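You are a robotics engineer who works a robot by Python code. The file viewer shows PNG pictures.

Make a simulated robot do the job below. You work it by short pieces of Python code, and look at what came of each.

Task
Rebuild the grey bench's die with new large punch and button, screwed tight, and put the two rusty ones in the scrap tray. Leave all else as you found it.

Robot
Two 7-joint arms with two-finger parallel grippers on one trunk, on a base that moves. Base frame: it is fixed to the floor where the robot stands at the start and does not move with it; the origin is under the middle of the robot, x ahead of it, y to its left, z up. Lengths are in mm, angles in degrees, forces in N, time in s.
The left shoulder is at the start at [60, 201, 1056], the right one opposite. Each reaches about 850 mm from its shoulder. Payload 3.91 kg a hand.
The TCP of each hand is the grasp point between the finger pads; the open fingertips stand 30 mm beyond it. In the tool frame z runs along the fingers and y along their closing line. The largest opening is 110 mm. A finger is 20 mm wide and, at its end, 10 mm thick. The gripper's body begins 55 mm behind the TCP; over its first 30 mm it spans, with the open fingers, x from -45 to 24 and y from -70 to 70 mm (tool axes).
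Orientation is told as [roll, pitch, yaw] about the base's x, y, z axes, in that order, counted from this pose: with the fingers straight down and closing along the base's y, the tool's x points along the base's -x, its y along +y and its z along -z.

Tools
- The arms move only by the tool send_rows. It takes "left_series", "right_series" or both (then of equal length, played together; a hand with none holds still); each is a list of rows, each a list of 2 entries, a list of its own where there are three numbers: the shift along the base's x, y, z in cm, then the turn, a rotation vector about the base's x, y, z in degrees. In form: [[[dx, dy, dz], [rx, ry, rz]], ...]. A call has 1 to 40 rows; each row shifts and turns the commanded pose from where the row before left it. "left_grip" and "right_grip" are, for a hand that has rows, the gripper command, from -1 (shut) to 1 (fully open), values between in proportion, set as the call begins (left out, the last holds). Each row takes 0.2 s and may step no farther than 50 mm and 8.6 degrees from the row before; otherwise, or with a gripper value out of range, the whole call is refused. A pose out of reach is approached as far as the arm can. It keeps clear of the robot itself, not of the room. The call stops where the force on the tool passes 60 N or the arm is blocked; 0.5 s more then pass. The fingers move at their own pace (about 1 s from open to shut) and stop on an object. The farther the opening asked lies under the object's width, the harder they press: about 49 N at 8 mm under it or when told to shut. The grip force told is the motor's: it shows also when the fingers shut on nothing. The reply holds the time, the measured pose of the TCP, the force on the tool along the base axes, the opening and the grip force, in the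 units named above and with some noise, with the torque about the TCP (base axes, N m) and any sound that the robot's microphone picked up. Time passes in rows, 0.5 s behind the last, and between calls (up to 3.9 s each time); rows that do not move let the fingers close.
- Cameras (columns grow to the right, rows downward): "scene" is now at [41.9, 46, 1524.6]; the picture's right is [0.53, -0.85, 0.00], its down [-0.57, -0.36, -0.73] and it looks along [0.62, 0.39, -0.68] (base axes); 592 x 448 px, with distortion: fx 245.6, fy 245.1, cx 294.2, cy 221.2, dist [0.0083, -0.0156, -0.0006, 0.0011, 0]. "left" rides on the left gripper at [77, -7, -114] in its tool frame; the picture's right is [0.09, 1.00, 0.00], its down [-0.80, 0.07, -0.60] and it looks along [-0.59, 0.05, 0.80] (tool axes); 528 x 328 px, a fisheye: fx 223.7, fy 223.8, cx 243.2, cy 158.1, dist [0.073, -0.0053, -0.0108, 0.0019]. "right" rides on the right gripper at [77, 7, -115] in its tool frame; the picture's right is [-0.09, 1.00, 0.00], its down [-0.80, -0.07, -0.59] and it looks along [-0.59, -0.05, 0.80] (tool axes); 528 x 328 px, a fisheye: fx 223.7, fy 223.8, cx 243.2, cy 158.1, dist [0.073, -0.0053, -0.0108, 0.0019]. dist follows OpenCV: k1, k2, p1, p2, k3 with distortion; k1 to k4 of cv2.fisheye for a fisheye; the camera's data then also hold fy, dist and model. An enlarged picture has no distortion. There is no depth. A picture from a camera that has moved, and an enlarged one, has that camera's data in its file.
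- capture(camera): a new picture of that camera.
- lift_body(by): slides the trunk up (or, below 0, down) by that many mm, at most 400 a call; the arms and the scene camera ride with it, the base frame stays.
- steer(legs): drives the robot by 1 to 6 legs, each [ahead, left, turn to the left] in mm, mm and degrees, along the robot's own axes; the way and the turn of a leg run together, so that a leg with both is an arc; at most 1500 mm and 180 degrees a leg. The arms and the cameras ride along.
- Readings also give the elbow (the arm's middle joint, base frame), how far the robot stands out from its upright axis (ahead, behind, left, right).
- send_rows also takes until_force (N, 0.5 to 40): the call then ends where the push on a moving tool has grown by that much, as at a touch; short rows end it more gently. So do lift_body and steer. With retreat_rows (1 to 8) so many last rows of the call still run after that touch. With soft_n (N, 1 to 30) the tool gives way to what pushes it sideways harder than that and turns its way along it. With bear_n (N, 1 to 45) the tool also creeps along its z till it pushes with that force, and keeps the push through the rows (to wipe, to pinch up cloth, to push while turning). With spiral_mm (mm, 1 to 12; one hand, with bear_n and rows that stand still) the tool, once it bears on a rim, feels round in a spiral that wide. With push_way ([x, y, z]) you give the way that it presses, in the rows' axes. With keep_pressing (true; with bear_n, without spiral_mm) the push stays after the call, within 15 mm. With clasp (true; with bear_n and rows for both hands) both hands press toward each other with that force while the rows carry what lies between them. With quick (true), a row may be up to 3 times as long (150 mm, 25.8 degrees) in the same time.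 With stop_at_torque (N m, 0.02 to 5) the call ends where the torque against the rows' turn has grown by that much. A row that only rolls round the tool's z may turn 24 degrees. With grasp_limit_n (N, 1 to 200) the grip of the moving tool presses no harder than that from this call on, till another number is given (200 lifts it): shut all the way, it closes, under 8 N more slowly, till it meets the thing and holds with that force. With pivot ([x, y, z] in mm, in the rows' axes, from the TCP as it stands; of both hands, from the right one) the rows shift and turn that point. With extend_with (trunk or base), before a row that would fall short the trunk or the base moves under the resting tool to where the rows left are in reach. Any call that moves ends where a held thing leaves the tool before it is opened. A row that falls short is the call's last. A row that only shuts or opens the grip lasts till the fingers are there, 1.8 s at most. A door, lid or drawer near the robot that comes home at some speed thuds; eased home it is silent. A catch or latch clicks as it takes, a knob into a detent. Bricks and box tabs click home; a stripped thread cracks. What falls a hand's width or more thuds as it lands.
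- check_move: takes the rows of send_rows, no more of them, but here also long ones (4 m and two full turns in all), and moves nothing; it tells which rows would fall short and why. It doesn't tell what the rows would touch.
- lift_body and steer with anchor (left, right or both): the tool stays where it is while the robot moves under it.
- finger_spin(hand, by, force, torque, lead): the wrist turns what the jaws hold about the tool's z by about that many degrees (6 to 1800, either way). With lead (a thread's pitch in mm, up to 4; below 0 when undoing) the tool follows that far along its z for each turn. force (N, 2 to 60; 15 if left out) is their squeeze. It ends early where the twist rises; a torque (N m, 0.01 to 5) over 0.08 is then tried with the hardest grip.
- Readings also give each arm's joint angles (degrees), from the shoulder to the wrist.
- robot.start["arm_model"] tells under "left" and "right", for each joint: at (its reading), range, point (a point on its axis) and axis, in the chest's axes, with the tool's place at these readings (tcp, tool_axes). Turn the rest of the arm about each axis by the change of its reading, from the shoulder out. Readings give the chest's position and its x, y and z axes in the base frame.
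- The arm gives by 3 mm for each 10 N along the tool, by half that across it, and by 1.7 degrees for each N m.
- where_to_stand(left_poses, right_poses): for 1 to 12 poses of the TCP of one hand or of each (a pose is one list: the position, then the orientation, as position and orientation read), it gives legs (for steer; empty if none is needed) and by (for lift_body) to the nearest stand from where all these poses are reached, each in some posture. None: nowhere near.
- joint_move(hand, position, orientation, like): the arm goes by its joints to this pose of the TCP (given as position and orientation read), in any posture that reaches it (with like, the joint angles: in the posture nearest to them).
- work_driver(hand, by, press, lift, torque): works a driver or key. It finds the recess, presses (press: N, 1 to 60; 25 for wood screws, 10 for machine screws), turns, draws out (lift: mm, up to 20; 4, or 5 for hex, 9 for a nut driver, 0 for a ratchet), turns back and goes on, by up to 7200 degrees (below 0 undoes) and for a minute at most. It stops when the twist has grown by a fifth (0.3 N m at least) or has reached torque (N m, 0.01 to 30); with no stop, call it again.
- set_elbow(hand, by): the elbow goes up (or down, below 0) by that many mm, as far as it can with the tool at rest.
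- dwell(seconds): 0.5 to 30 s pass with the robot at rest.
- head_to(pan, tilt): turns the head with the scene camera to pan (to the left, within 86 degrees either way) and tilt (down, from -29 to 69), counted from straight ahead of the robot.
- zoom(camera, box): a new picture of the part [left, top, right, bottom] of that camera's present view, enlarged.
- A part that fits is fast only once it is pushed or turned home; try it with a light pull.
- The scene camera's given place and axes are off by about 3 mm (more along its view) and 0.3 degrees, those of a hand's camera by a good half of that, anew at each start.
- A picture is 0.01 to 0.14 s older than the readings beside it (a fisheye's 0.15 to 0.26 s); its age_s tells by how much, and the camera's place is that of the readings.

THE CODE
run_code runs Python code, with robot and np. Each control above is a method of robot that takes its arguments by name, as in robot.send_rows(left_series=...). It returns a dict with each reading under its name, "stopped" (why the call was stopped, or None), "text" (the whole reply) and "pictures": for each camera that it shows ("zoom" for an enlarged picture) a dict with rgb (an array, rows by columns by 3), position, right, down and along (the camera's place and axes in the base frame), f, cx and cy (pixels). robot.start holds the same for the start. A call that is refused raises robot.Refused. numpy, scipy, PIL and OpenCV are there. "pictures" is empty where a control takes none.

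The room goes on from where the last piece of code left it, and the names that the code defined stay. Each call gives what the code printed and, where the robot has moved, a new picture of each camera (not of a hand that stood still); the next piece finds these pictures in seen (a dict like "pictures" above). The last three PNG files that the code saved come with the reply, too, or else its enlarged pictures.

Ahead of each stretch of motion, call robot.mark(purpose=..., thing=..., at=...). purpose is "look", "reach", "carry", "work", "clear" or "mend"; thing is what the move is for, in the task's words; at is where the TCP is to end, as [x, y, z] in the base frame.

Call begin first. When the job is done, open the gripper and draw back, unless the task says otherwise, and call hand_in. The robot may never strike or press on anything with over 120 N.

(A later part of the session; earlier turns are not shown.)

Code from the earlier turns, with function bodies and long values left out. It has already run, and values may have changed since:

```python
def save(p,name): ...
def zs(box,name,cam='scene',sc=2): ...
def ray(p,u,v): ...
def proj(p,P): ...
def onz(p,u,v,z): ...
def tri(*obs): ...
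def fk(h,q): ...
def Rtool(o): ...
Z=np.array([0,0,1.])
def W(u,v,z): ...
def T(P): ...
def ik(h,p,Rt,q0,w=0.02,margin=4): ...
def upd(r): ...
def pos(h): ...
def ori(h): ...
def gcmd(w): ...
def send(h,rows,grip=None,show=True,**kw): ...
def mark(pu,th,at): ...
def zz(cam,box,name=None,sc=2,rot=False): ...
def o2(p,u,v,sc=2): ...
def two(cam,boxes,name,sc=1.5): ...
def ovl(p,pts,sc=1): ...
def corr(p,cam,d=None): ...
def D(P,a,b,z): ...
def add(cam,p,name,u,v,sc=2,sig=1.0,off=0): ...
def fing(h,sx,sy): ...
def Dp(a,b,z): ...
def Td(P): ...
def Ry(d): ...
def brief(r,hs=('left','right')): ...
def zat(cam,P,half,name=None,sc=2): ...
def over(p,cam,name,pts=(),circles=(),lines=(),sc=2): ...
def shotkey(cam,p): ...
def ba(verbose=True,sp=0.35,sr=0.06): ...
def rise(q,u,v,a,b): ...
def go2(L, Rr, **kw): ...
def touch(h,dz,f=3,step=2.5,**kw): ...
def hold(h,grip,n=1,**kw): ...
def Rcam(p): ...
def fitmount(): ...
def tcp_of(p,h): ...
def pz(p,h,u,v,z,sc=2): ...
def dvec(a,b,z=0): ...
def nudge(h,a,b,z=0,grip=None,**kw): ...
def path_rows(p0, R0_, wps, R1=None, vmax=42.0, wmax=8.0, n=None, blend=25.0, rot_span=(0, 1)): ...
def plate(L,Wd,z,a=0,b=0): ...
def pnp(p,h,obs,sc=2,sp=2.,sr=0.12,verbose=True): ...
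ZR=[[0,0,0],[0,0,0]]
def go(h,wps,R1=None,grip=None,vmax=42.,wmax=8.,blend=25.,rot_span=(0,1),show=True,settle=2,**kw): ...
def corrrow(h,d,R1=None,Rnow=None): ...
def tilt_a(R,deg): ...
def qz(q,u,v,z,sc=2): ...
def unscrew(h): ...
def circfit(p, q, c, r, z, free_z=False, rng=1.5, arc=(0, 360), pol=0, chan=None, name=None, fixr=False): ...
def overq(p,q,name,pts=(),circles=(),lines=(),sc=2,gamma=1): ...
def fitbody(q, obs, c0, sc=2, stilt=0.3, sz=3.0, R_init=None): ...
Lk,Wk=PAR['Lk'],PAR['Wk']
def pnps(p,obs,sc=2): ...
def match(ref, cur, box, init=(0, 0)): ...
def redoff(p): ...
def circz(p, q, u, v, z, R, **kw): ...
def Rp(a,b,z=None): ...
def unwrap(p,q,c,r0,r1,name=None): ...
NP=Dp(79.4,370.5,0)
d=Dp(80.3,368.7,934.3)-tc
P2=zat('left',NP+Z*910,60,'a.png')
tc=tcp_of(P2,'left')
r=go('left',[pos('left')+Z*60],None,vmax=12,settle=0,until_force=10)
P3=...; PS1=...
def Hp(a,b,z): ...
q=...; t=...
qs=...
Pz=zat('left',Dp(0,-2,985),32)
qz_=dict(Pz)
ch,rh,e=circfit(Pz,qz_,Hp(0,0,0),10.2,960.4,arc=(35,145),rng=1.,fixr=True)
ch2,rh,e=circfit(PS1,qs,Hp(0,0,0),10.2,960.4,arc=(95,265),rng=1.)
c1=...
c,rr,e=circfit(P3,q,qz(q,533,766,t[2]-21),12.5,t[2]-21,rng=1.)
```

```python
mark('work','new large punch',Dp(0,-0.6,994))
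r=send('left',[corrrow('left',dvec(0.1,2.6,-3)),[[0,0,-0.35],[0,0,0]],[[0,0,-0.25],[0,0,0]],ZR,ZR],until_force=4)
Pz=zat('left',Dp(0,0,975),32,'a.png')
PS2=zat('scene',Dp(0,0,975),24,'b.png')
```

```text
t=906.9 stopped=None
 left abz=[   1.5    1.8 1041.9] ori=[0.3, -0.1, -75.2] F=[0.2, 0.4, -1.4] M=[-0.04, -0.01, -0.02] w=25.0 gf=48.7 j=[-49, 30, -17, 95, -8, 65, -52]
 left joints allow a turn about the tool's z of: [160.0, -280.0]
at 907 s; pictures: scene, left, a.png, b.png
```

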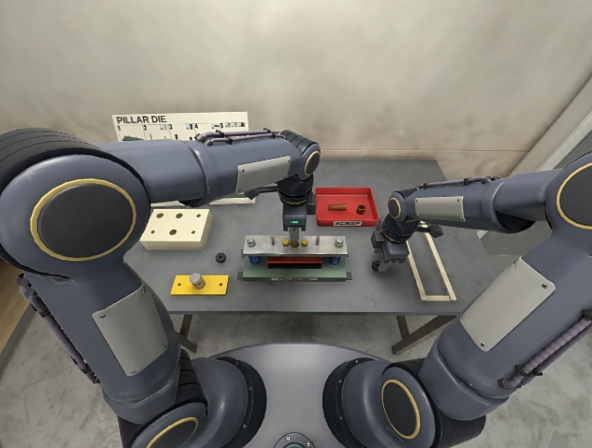

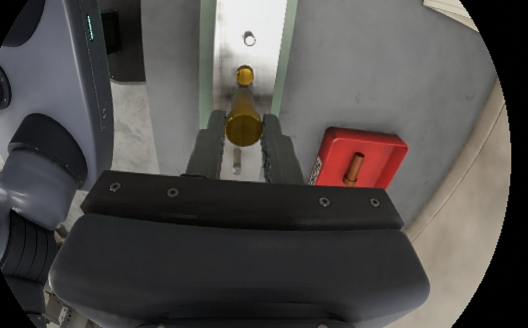

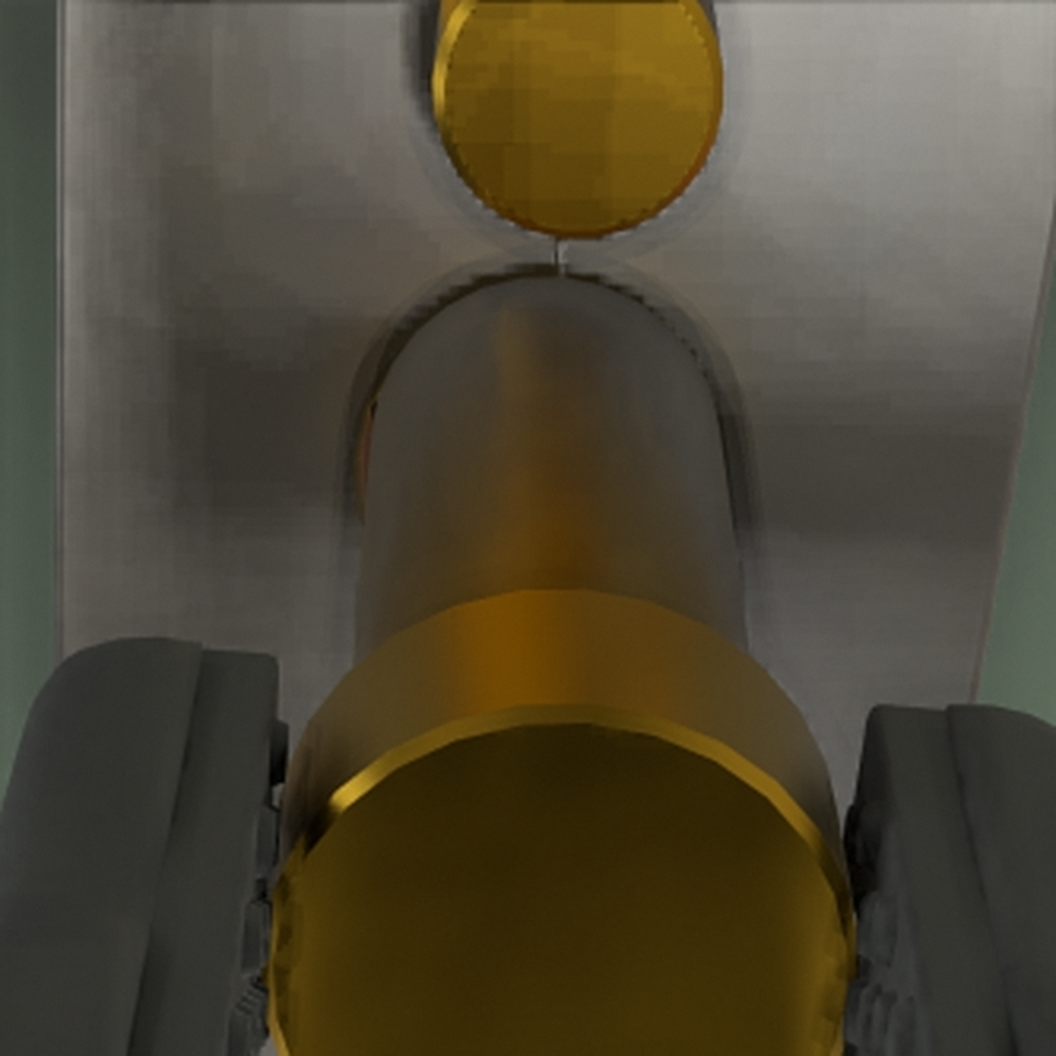

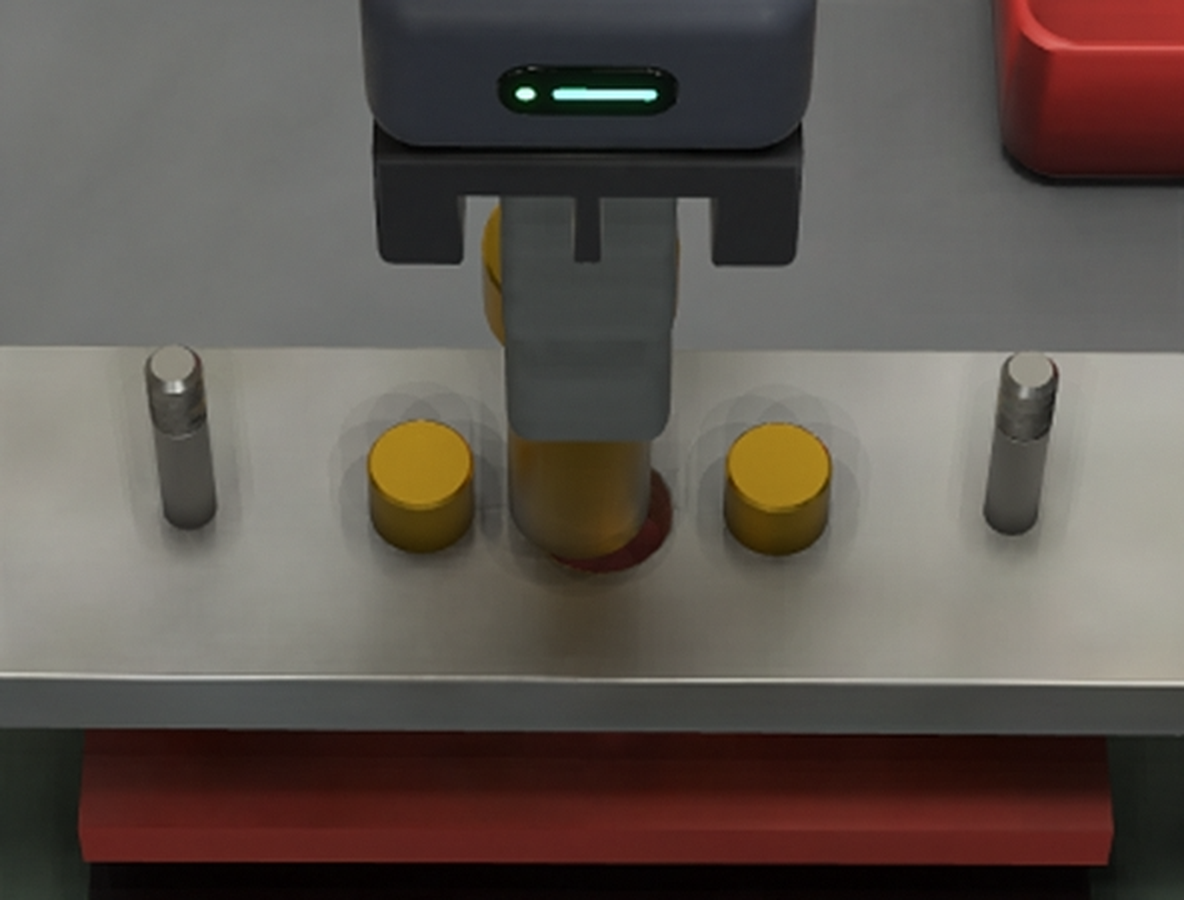

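```python
r=send('left',[corrrow('left',dvec(-0.6,-2.6,0.2)),ZR,ZR,ZR],until_force=4)
Pz=zat('left',Dp(0,0,975),32,'a.png')
PS2=zat('scene',Dp(0,0,975),24,'b.png')
```

```text
t=907.9 stopped=None
 left abz=[   0.8   -2.8 1043.5] ori=[0.3, -0.1, -75.2] F=[-0.4, 0.6, -1.7] M=[0.02, -0.05, -0.02] w=25.0 gf=48.3 j=[-49, 31, -16, 95, -8, 66, -51]
 left joints allow a turn about the tool's z of: [160.0, -280.0]
at 908 s; pictures: scene, left, a.png, b.png
```

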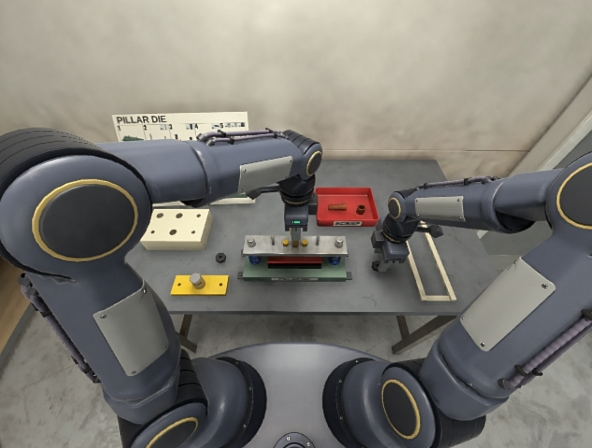

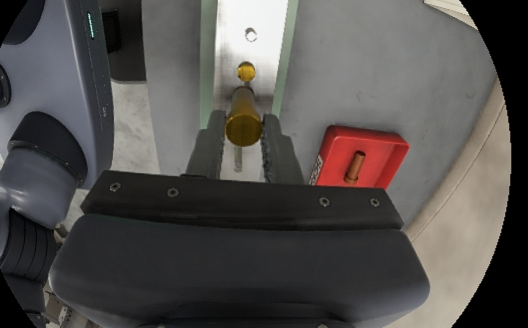

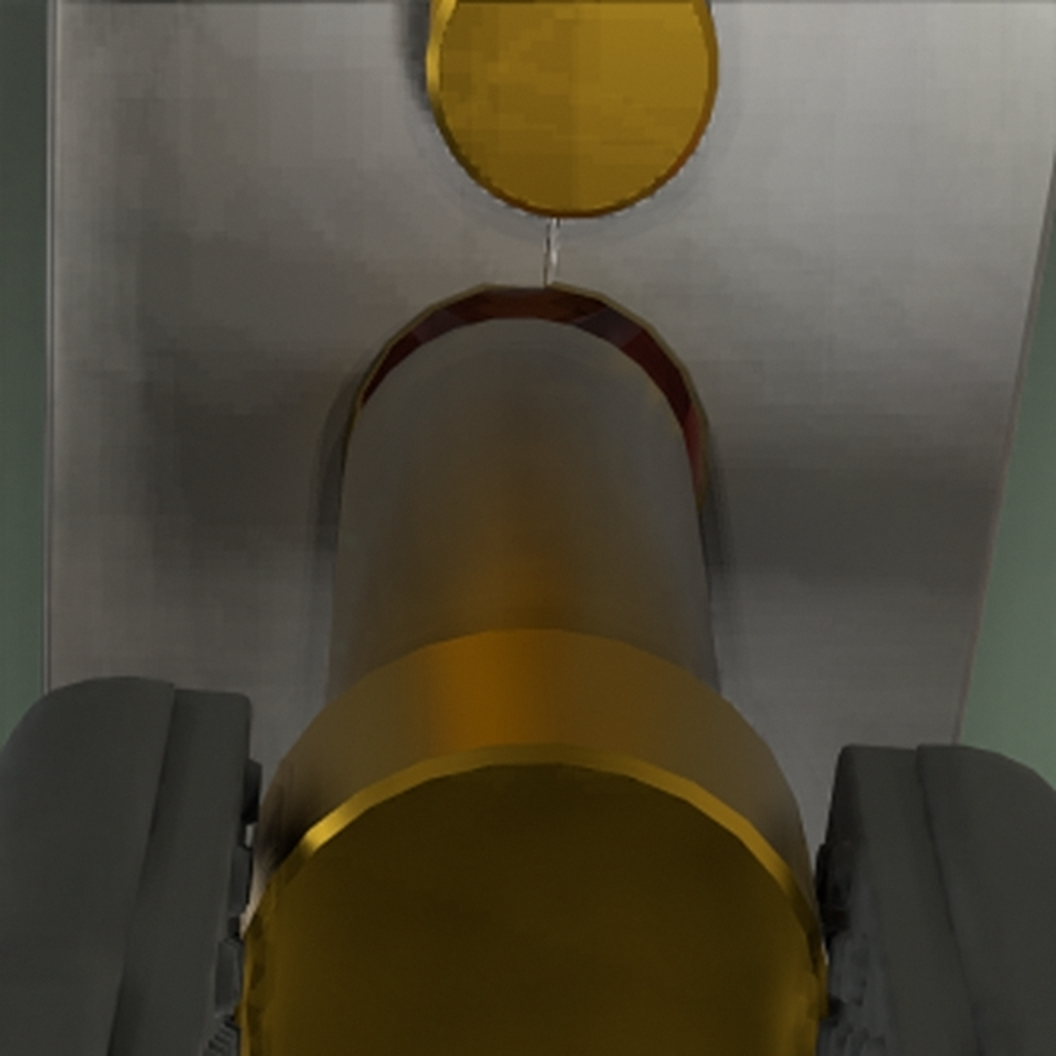

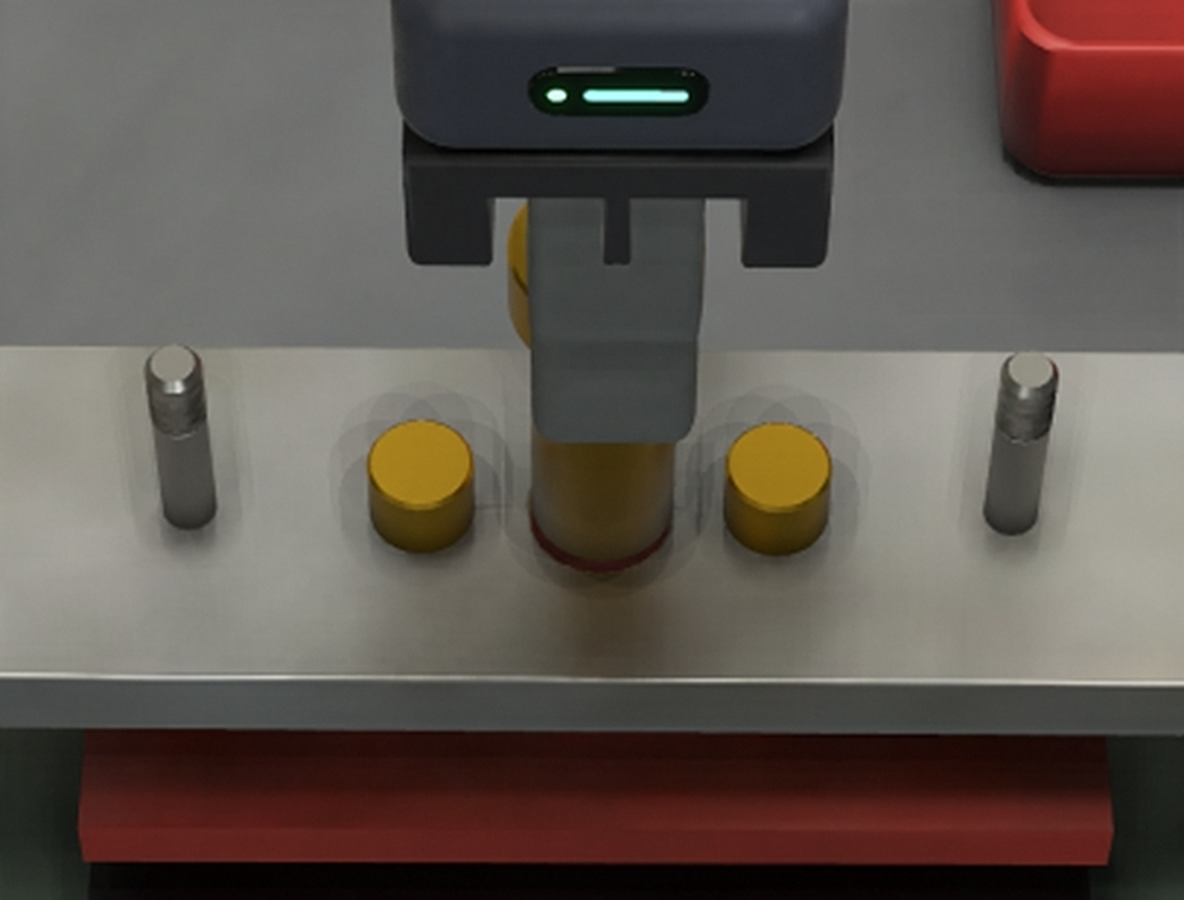

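```python
z_0=pos('left')[2]
rows=[corrrow('left',dvec(0.2,0.1,-2))]+[[[0,0,-0.2],[0,0,0]]]*2+[[[0,0,-0.35],[0,0,0]]]*10+[[[0,0,-0.2],[0,0,0]]]*8
r=send('left',rows,until_force=6); print('went down',z_0-pos('left')[2])
Pz=zat('left',Dp(0,0,975),45,'a.png')
PS2=zat('scene',Dp(0,0,975),24,'b.png')
```

```text
t=909.2 stopped=stopped in row 4 (left hand): the force on the tool changed by as much as was asked; the commanded pose now lies on the row's line, as far along as the tool got
 left abz=[  -1.7   -3.1 1041.7] ori=[0.3, -0.1, -75.2] F=[0.4, -0.4, -1.0] M=[0.0, -0.01, 0.04] w=25.0 gf=48.7 j=[-49, 31, -16, 95, -8, 65, -51]
 left joints allow a turn about the tool's z of: [160.0, -280.0] | stopped in row 4 (left hand): the force on the tool changed by as much as was asked; the commanded pose now lies on the row's line, as far along as the tool got
went down 1.7999999999999545
at 909 s; pictures: scene, a.png, b.png
```

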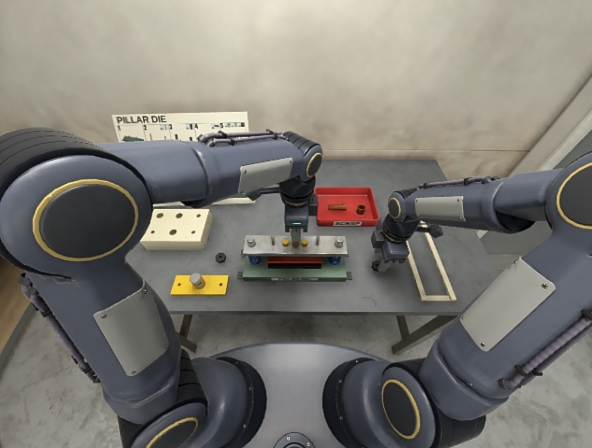

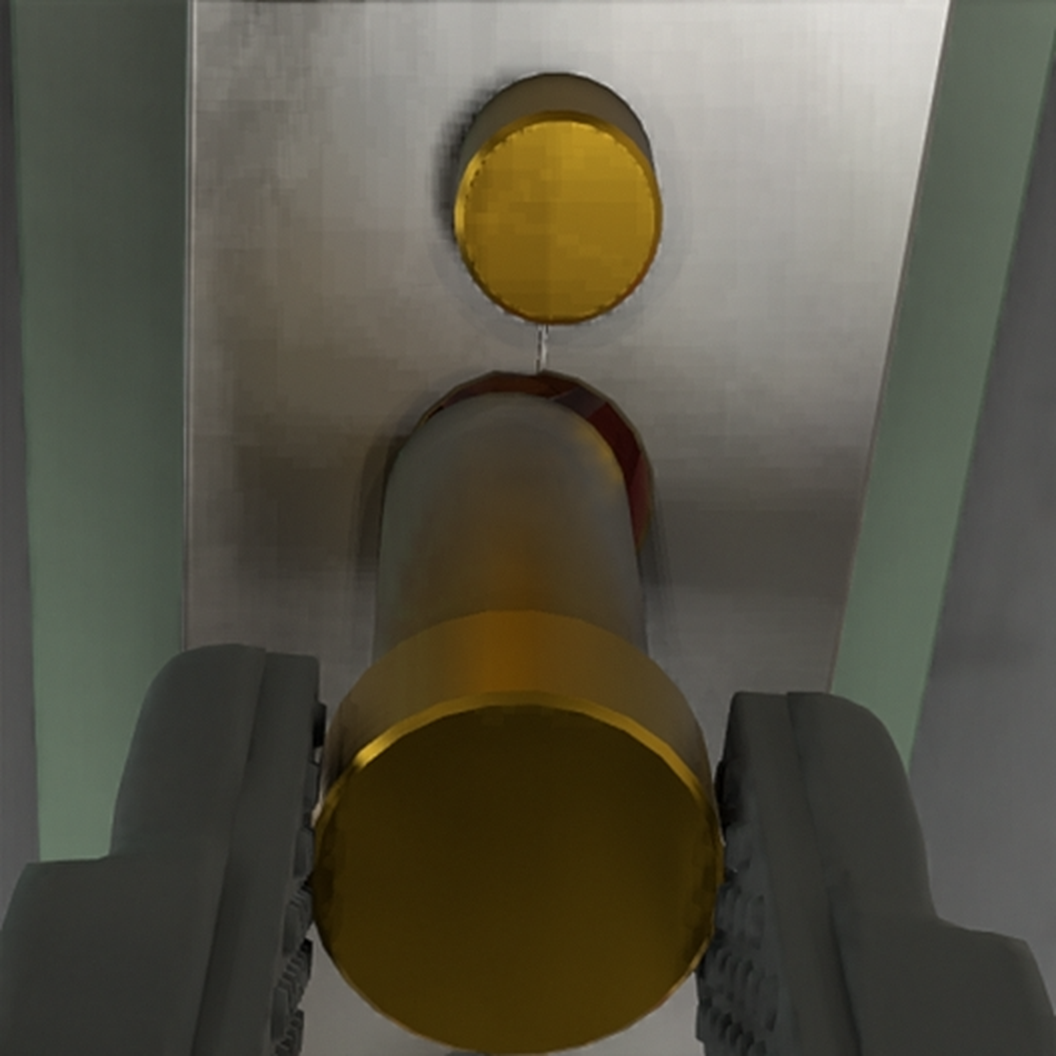

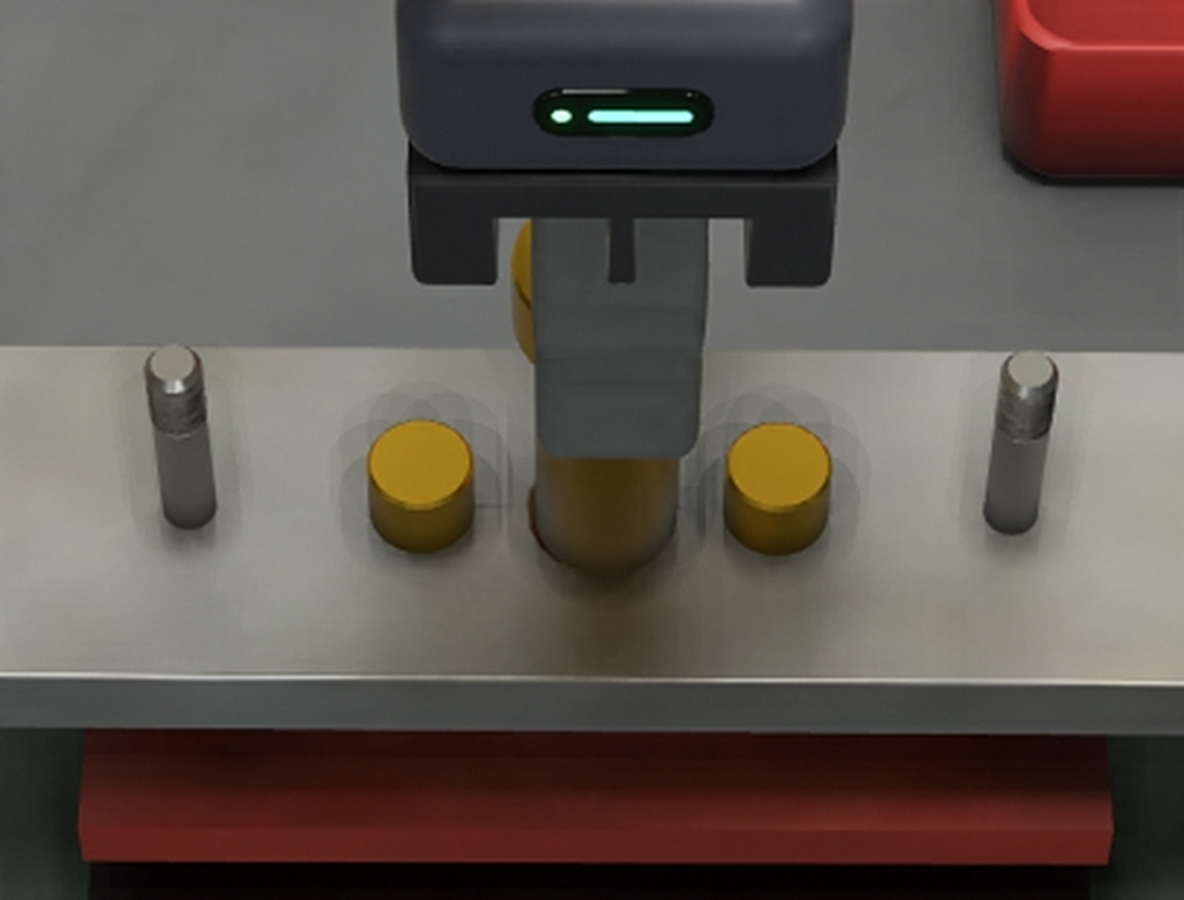

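```python
mark('mend','new large punch',Dp(0,-0.6,994))
z_0=pos('left')[2]
rows=[corrrow('left',dvec(0.36,0.27,0))]*4+[ZR]*3
r=send('left',rows,bear_n=3); print('went down',z_0-pos('left')[2])
Pz=zat('left',Dp(0,0,975),45,'a.png')
PS2=zat('scene',Dp(0,0,975),24,'b.png')
```

```text
t=910.9 stopped=None
 left abz=[   0.2   -1.8 1039. ] ori=[0.3, -0.1, -75.2] F=[0.0, -0.1, -1.4] M=[0.01, 0.02, -0.02] w=25.0 gf=49.1 j=[-49, 31, -16, 96, -8, 65, -51]
 left joints allow a turn about the tool's z of: [160.0, -280.0]
went down 2.7000000000000455
at 911 s; pictures: scene, a.png, b.png
```

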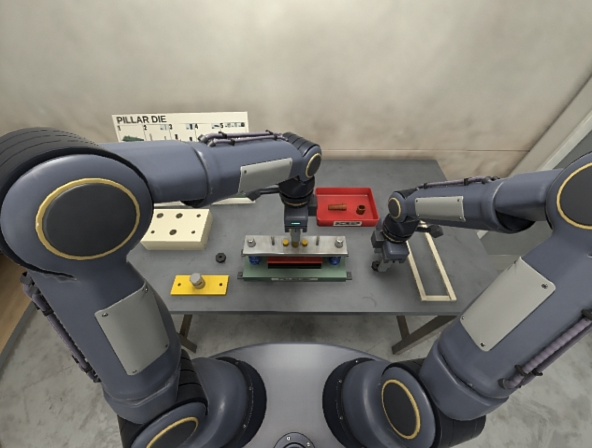

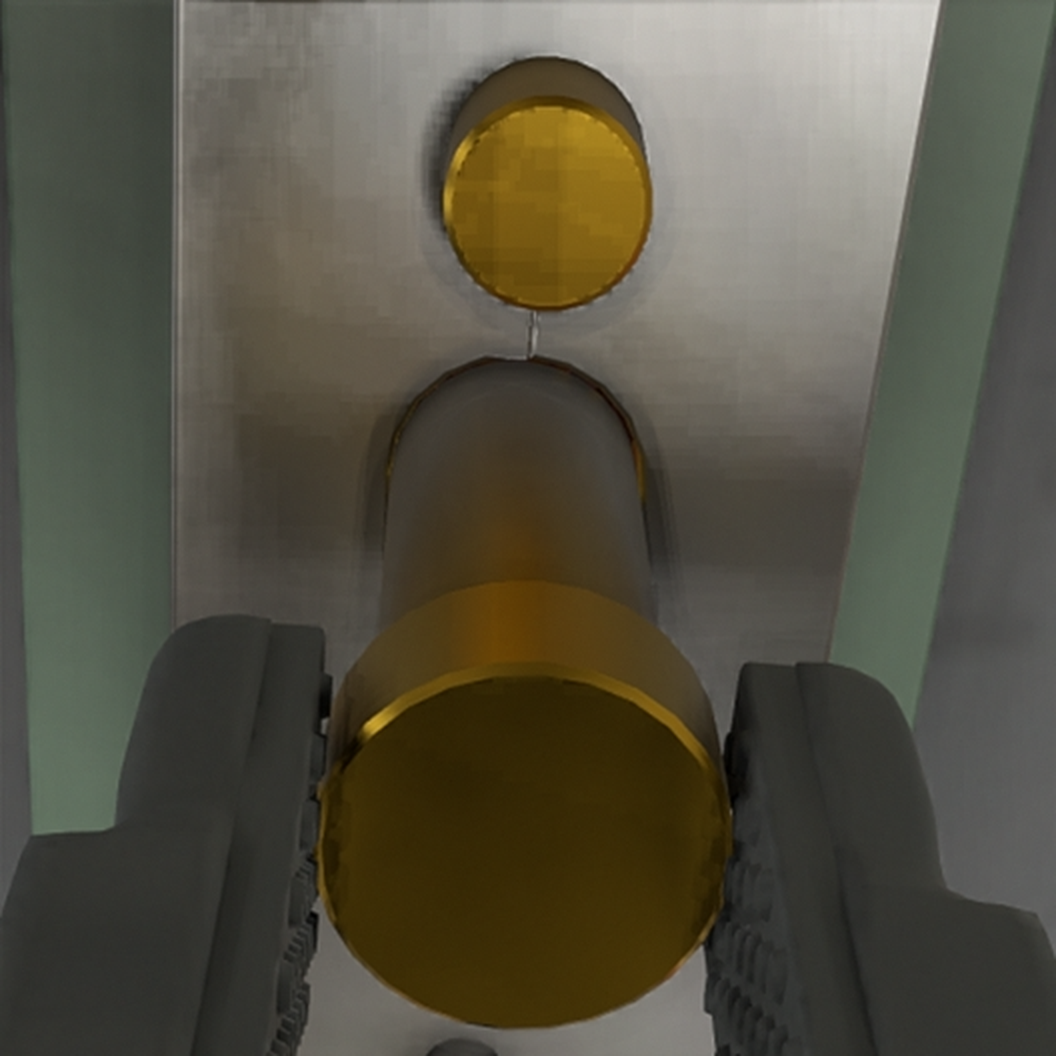

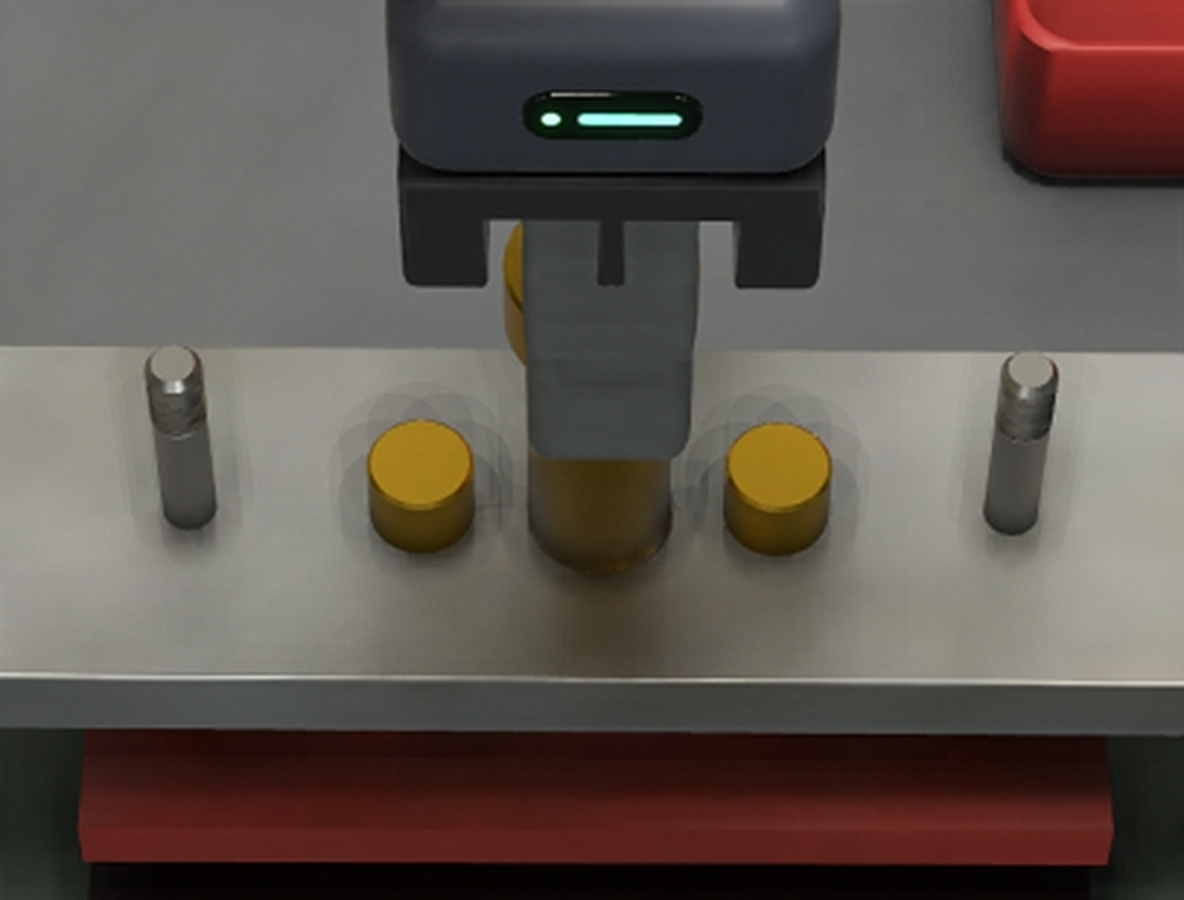

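```python
mark('work','new large punch',Dp(0,-0.6,993))
rows=[[[0,0,-0.25],[0,0,0]]]+[[[0,0,-0.4],[0,0,0]]]*8+[[[0,0,-0.2],[0,0,0]]]*9
r=send('left',rows,until_force=8); print('went down',z_0-pos('left')[2])
Pz=zat('left',Dp(0,0,972),60,'a.png')
PS2=zat('scene',Dp(0,0,975),24,'b.png')
```

```text
t=915.1 stopped=stopped in row 18 (left hand): the force on the tool changed by as much as was asked; the commanded pose now lies on the row's line, as far along as the tool got
 left abz=[ -0.3  -1.6 992.3] ori=[0.3, -0.1, -75.2] F=[0.3, -0.4, -0.9] M=[0.01, 0.02, 0.02] w=25.0 gf=49.0 j=[-47, 34, -16, 100, -9, 57, -51]
 left joints allow a turn about the tool's z of: [160.0, -280.0] | stopped in row 18 (left hand): the force on the tool changed by as much as was asked; the commanded pose now lies on the row's line, as far along as the tool got
went down 49.40000000000009
at 915 s; pictures: scene, left, a.png, b.png
```

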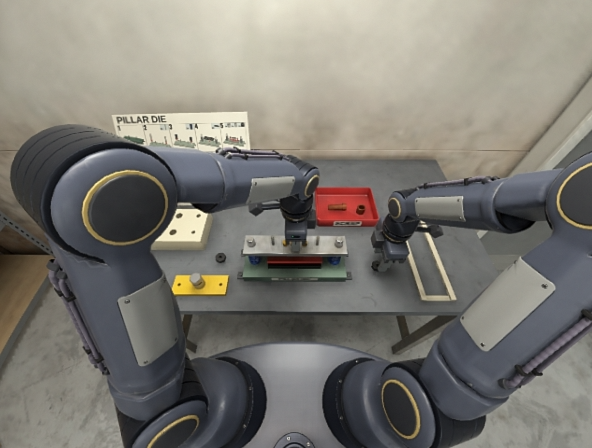

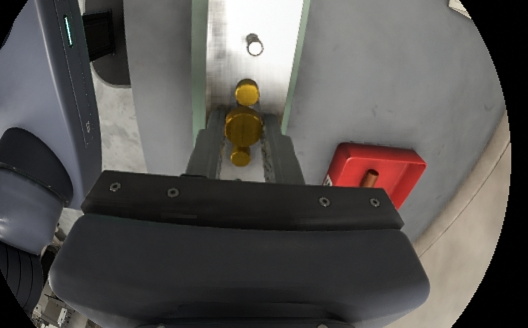

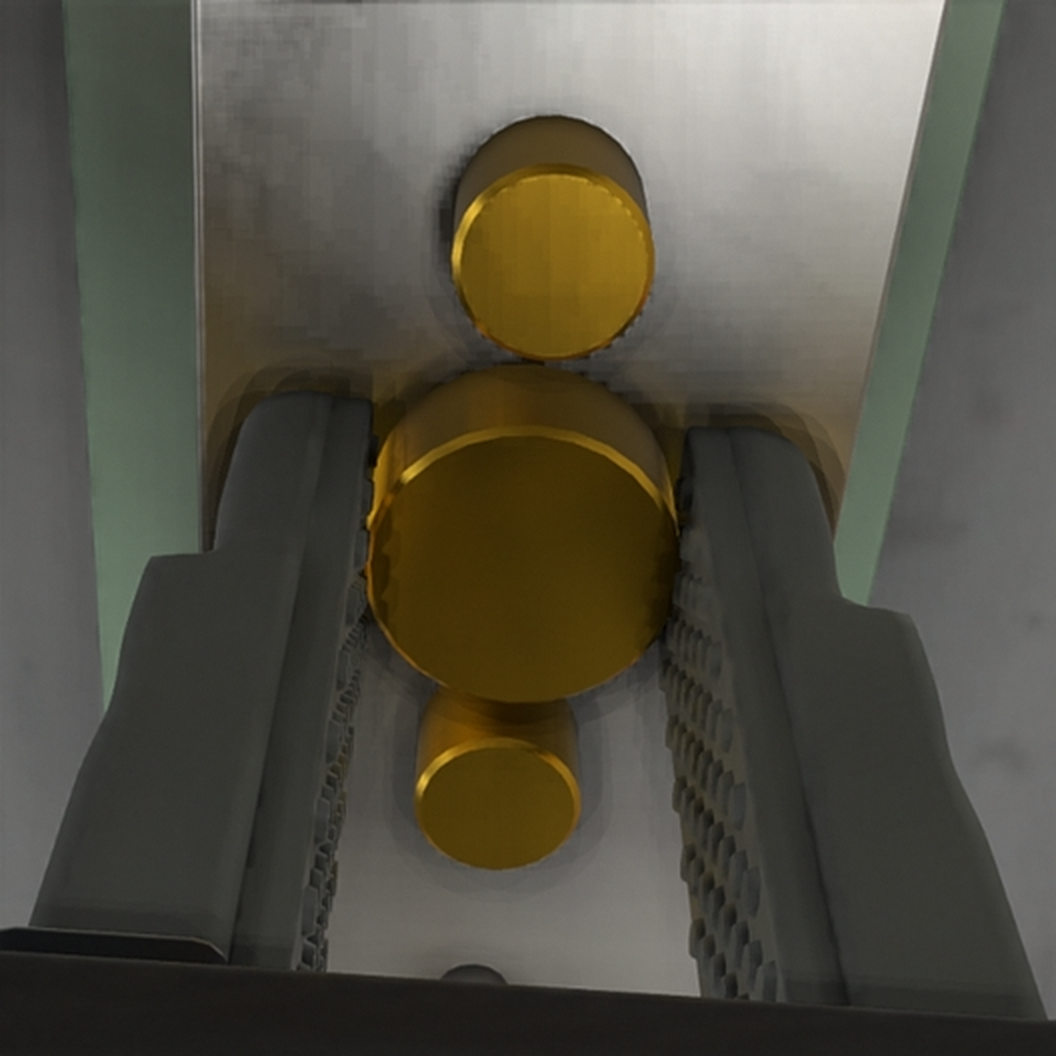

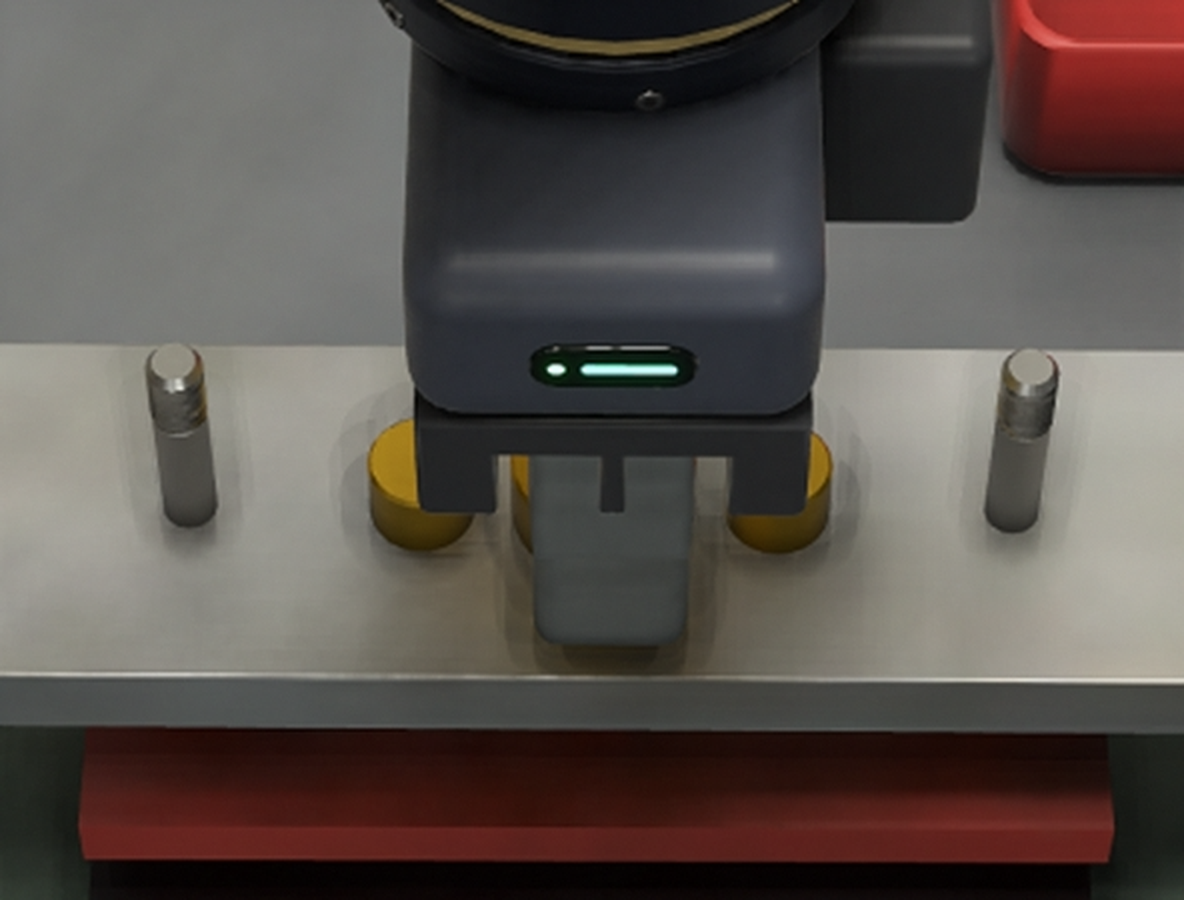

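```python
mark('clear','new large punch',Dp(0,0,1045))
hold('left',40,show=False)
YP=Dp(-69.5,262.6,0)
mark('reach','yellow clamp plate of the die',YP+Z*880)
p0=pos('left')
go('left',[p0+Z*55,YP+Z*1040,YP+Z*922],Ry(-90),blend=28,grip=76)
PS3=zat('scene',Dp(0,0,975),24,'b.png')
Y4=zat('left',YP+dvec(0,20,860),100,'a.png')
```

```text
t=919.1 stopped=None
 left abz=[-71.  263.6 920.6] ori=[0.0, -0.1, -75.2] F=[0.3, -0.7, -0.3] M=[0.03, 0.02, 0.0] w=76.0 gf=0.1 j=[-24, 14, -35, 128, -18, 36, -85]
 left joints allow a turn about the tool's z of: [100.0, -340.0]
at 919 s; pictures: scene, left, b.png, a.png
```

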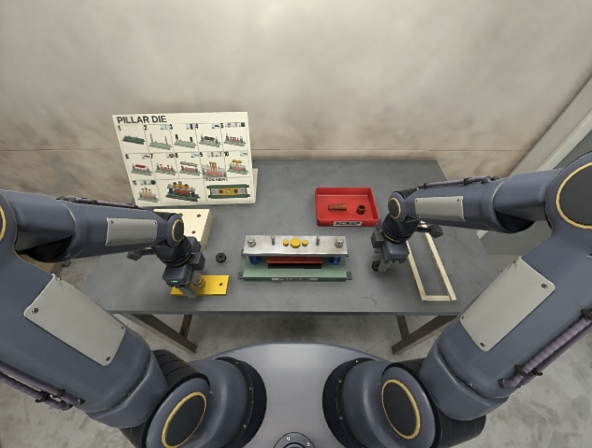

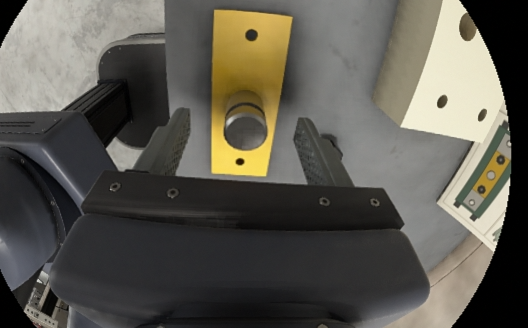

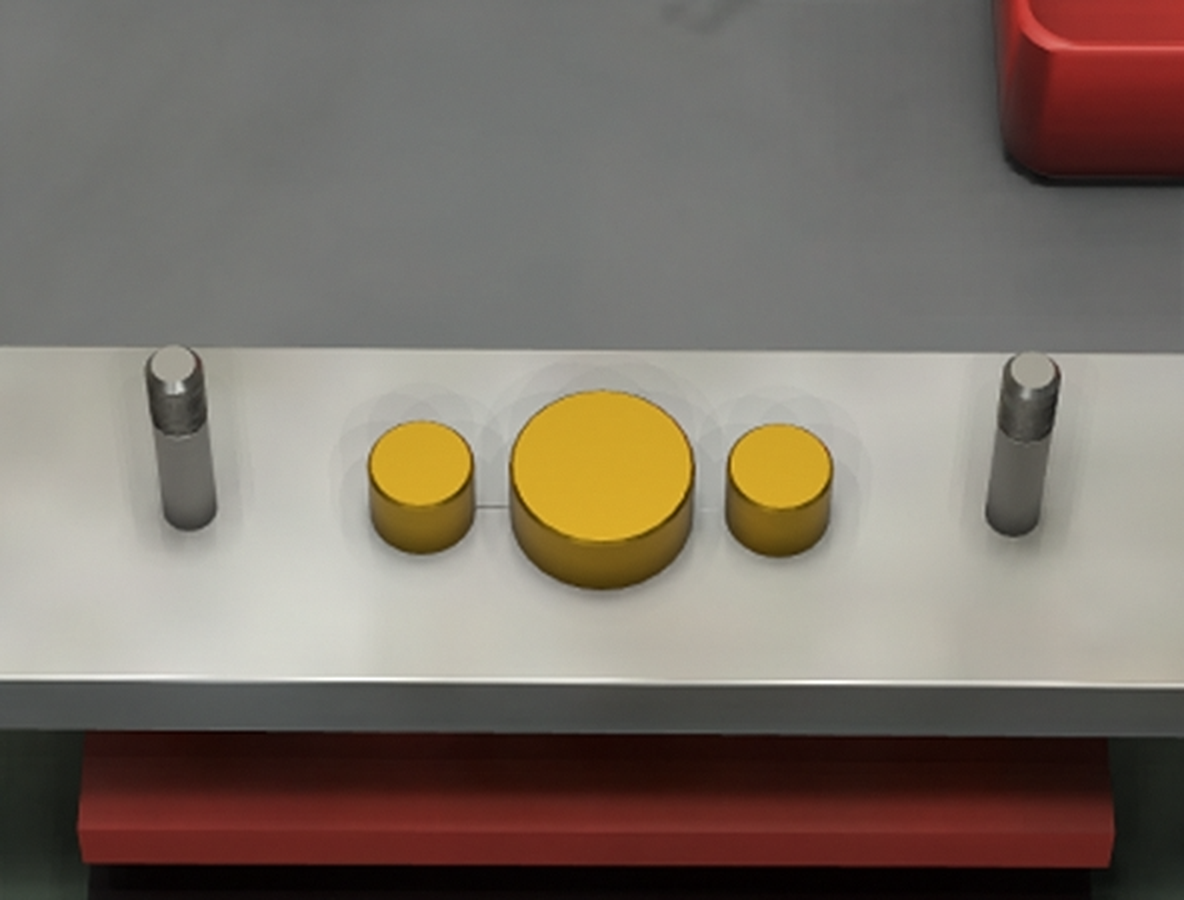

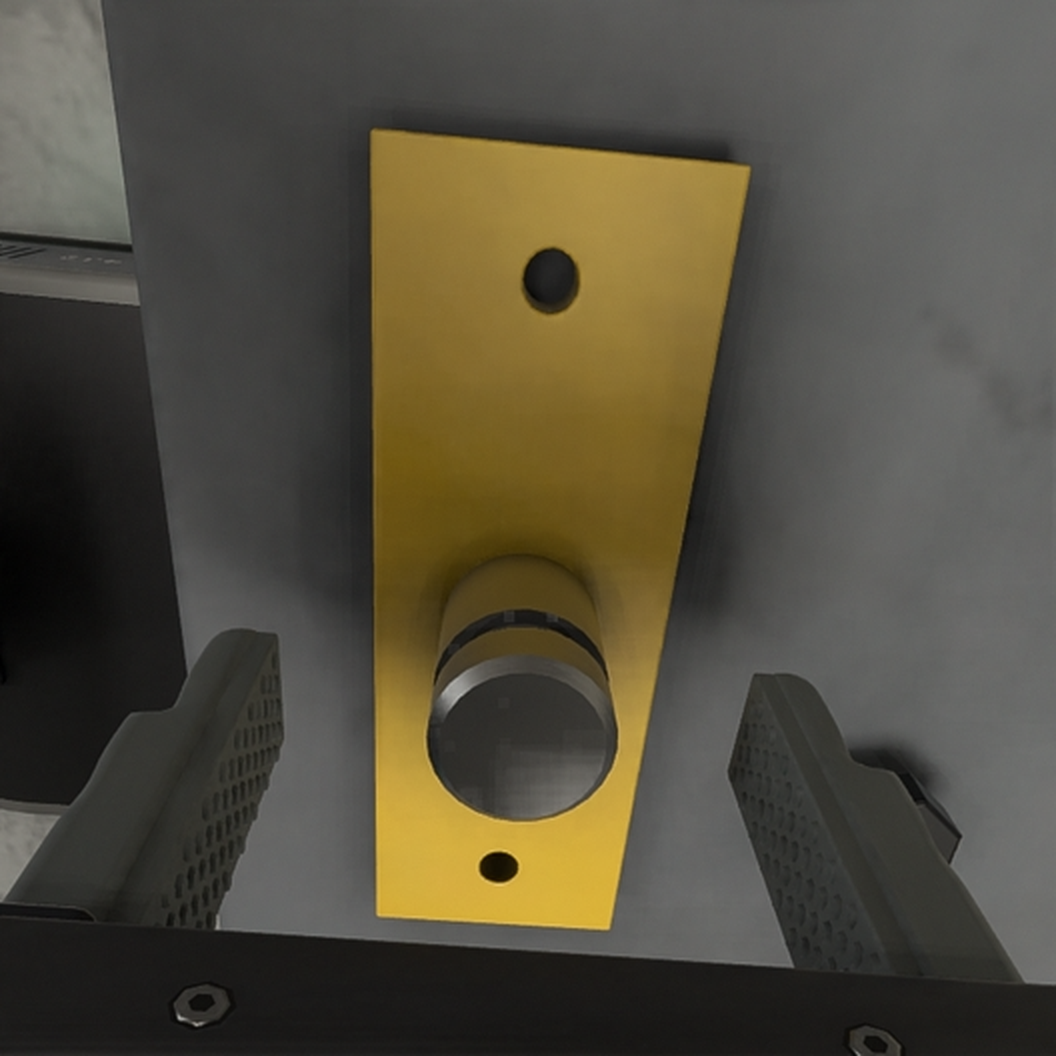

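```python
q=corr(Y4,'left'); tc=tcp_of(Y4,'left'); print(Td(tc))
c,rv=fitbody(q,[((-Wk,Lk,0),371,128),((Wk,Lk,0),751,166),((-Wk,-Lk,0),377,917),((Wk,-Lk,0),609,930),((0,58.1,0),551,281),((0,-58.1,0),498,867),((0,0,44.8),523,746)],YP+Z*860)
d=c+Z*21.8-tc
go('left',[pos('left')+d*[1,1,.3],pos('left')+d],Ry(-90+rv[2]),vmax=12,settle=0)
hold('left',0,n=3)
mark('carry','yellow clamp plate of the die',Dp(0,-0.6,1005))
p0=pos('left')
go('left',[p0+Z*170,Dp(0,-0.6,1050),Dp(0,-0.6,1035)],Ry(-90.15),blend=35,vmax=36,settle=4)
Y5=zat('left',Dp(0,20,1012),95,'a.png')
YS1=zat('scene',Dp(0,0,985),40,'b.png')
```

```text
[-69.9 264.3 922.7]
body [-68.63, 264.47, 861.77] rot(a,b,z) [-0.11, 0.05, 0.38] res 1.3
t=920.5 stopped=None
 left abz=[-67.1 262.8 880.4] ori=[-0.1, 0.3, -74.1] F=[0.3, 0.7, 0.6] M=[0.0, 0.02, 0.02] w=76.0 gf=0.1 j=[-19, 23, -33, 129, -16, 27, -86]
 left joints allow a turn about the tool's z of: [110.0, -340.0]
t=922.5 stopped=None
 left abz=[-68.  261.5 880.7] ori=[-0.1, 0.5, -74.2] F=[-2.2, 0.1, 0.7] M=[-0.36, 0.25, -0.16] w=56.0 gf=49.1 j=[-19, 23, -33, 129, -16, 27, -86]
 left joints allow a turn about the tool's z of: [110.0, -340.0]
t=927.2 stopped=None
 left abz=[   0.3    0.4 1036.2] ori=[0.0, -0.3, -75.0] F=[0.4, 0.2, -11.0] M=[-0.01, 0.01, 0.05] w=56.0 gf=49.3 j=[-48, 31, -16, 96, -9, 64, -51]
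 left joints allow a turn about the tool's z of: [160.0, -280.0]
at 927 s; pictures: scene, left, a.png, b.png
```

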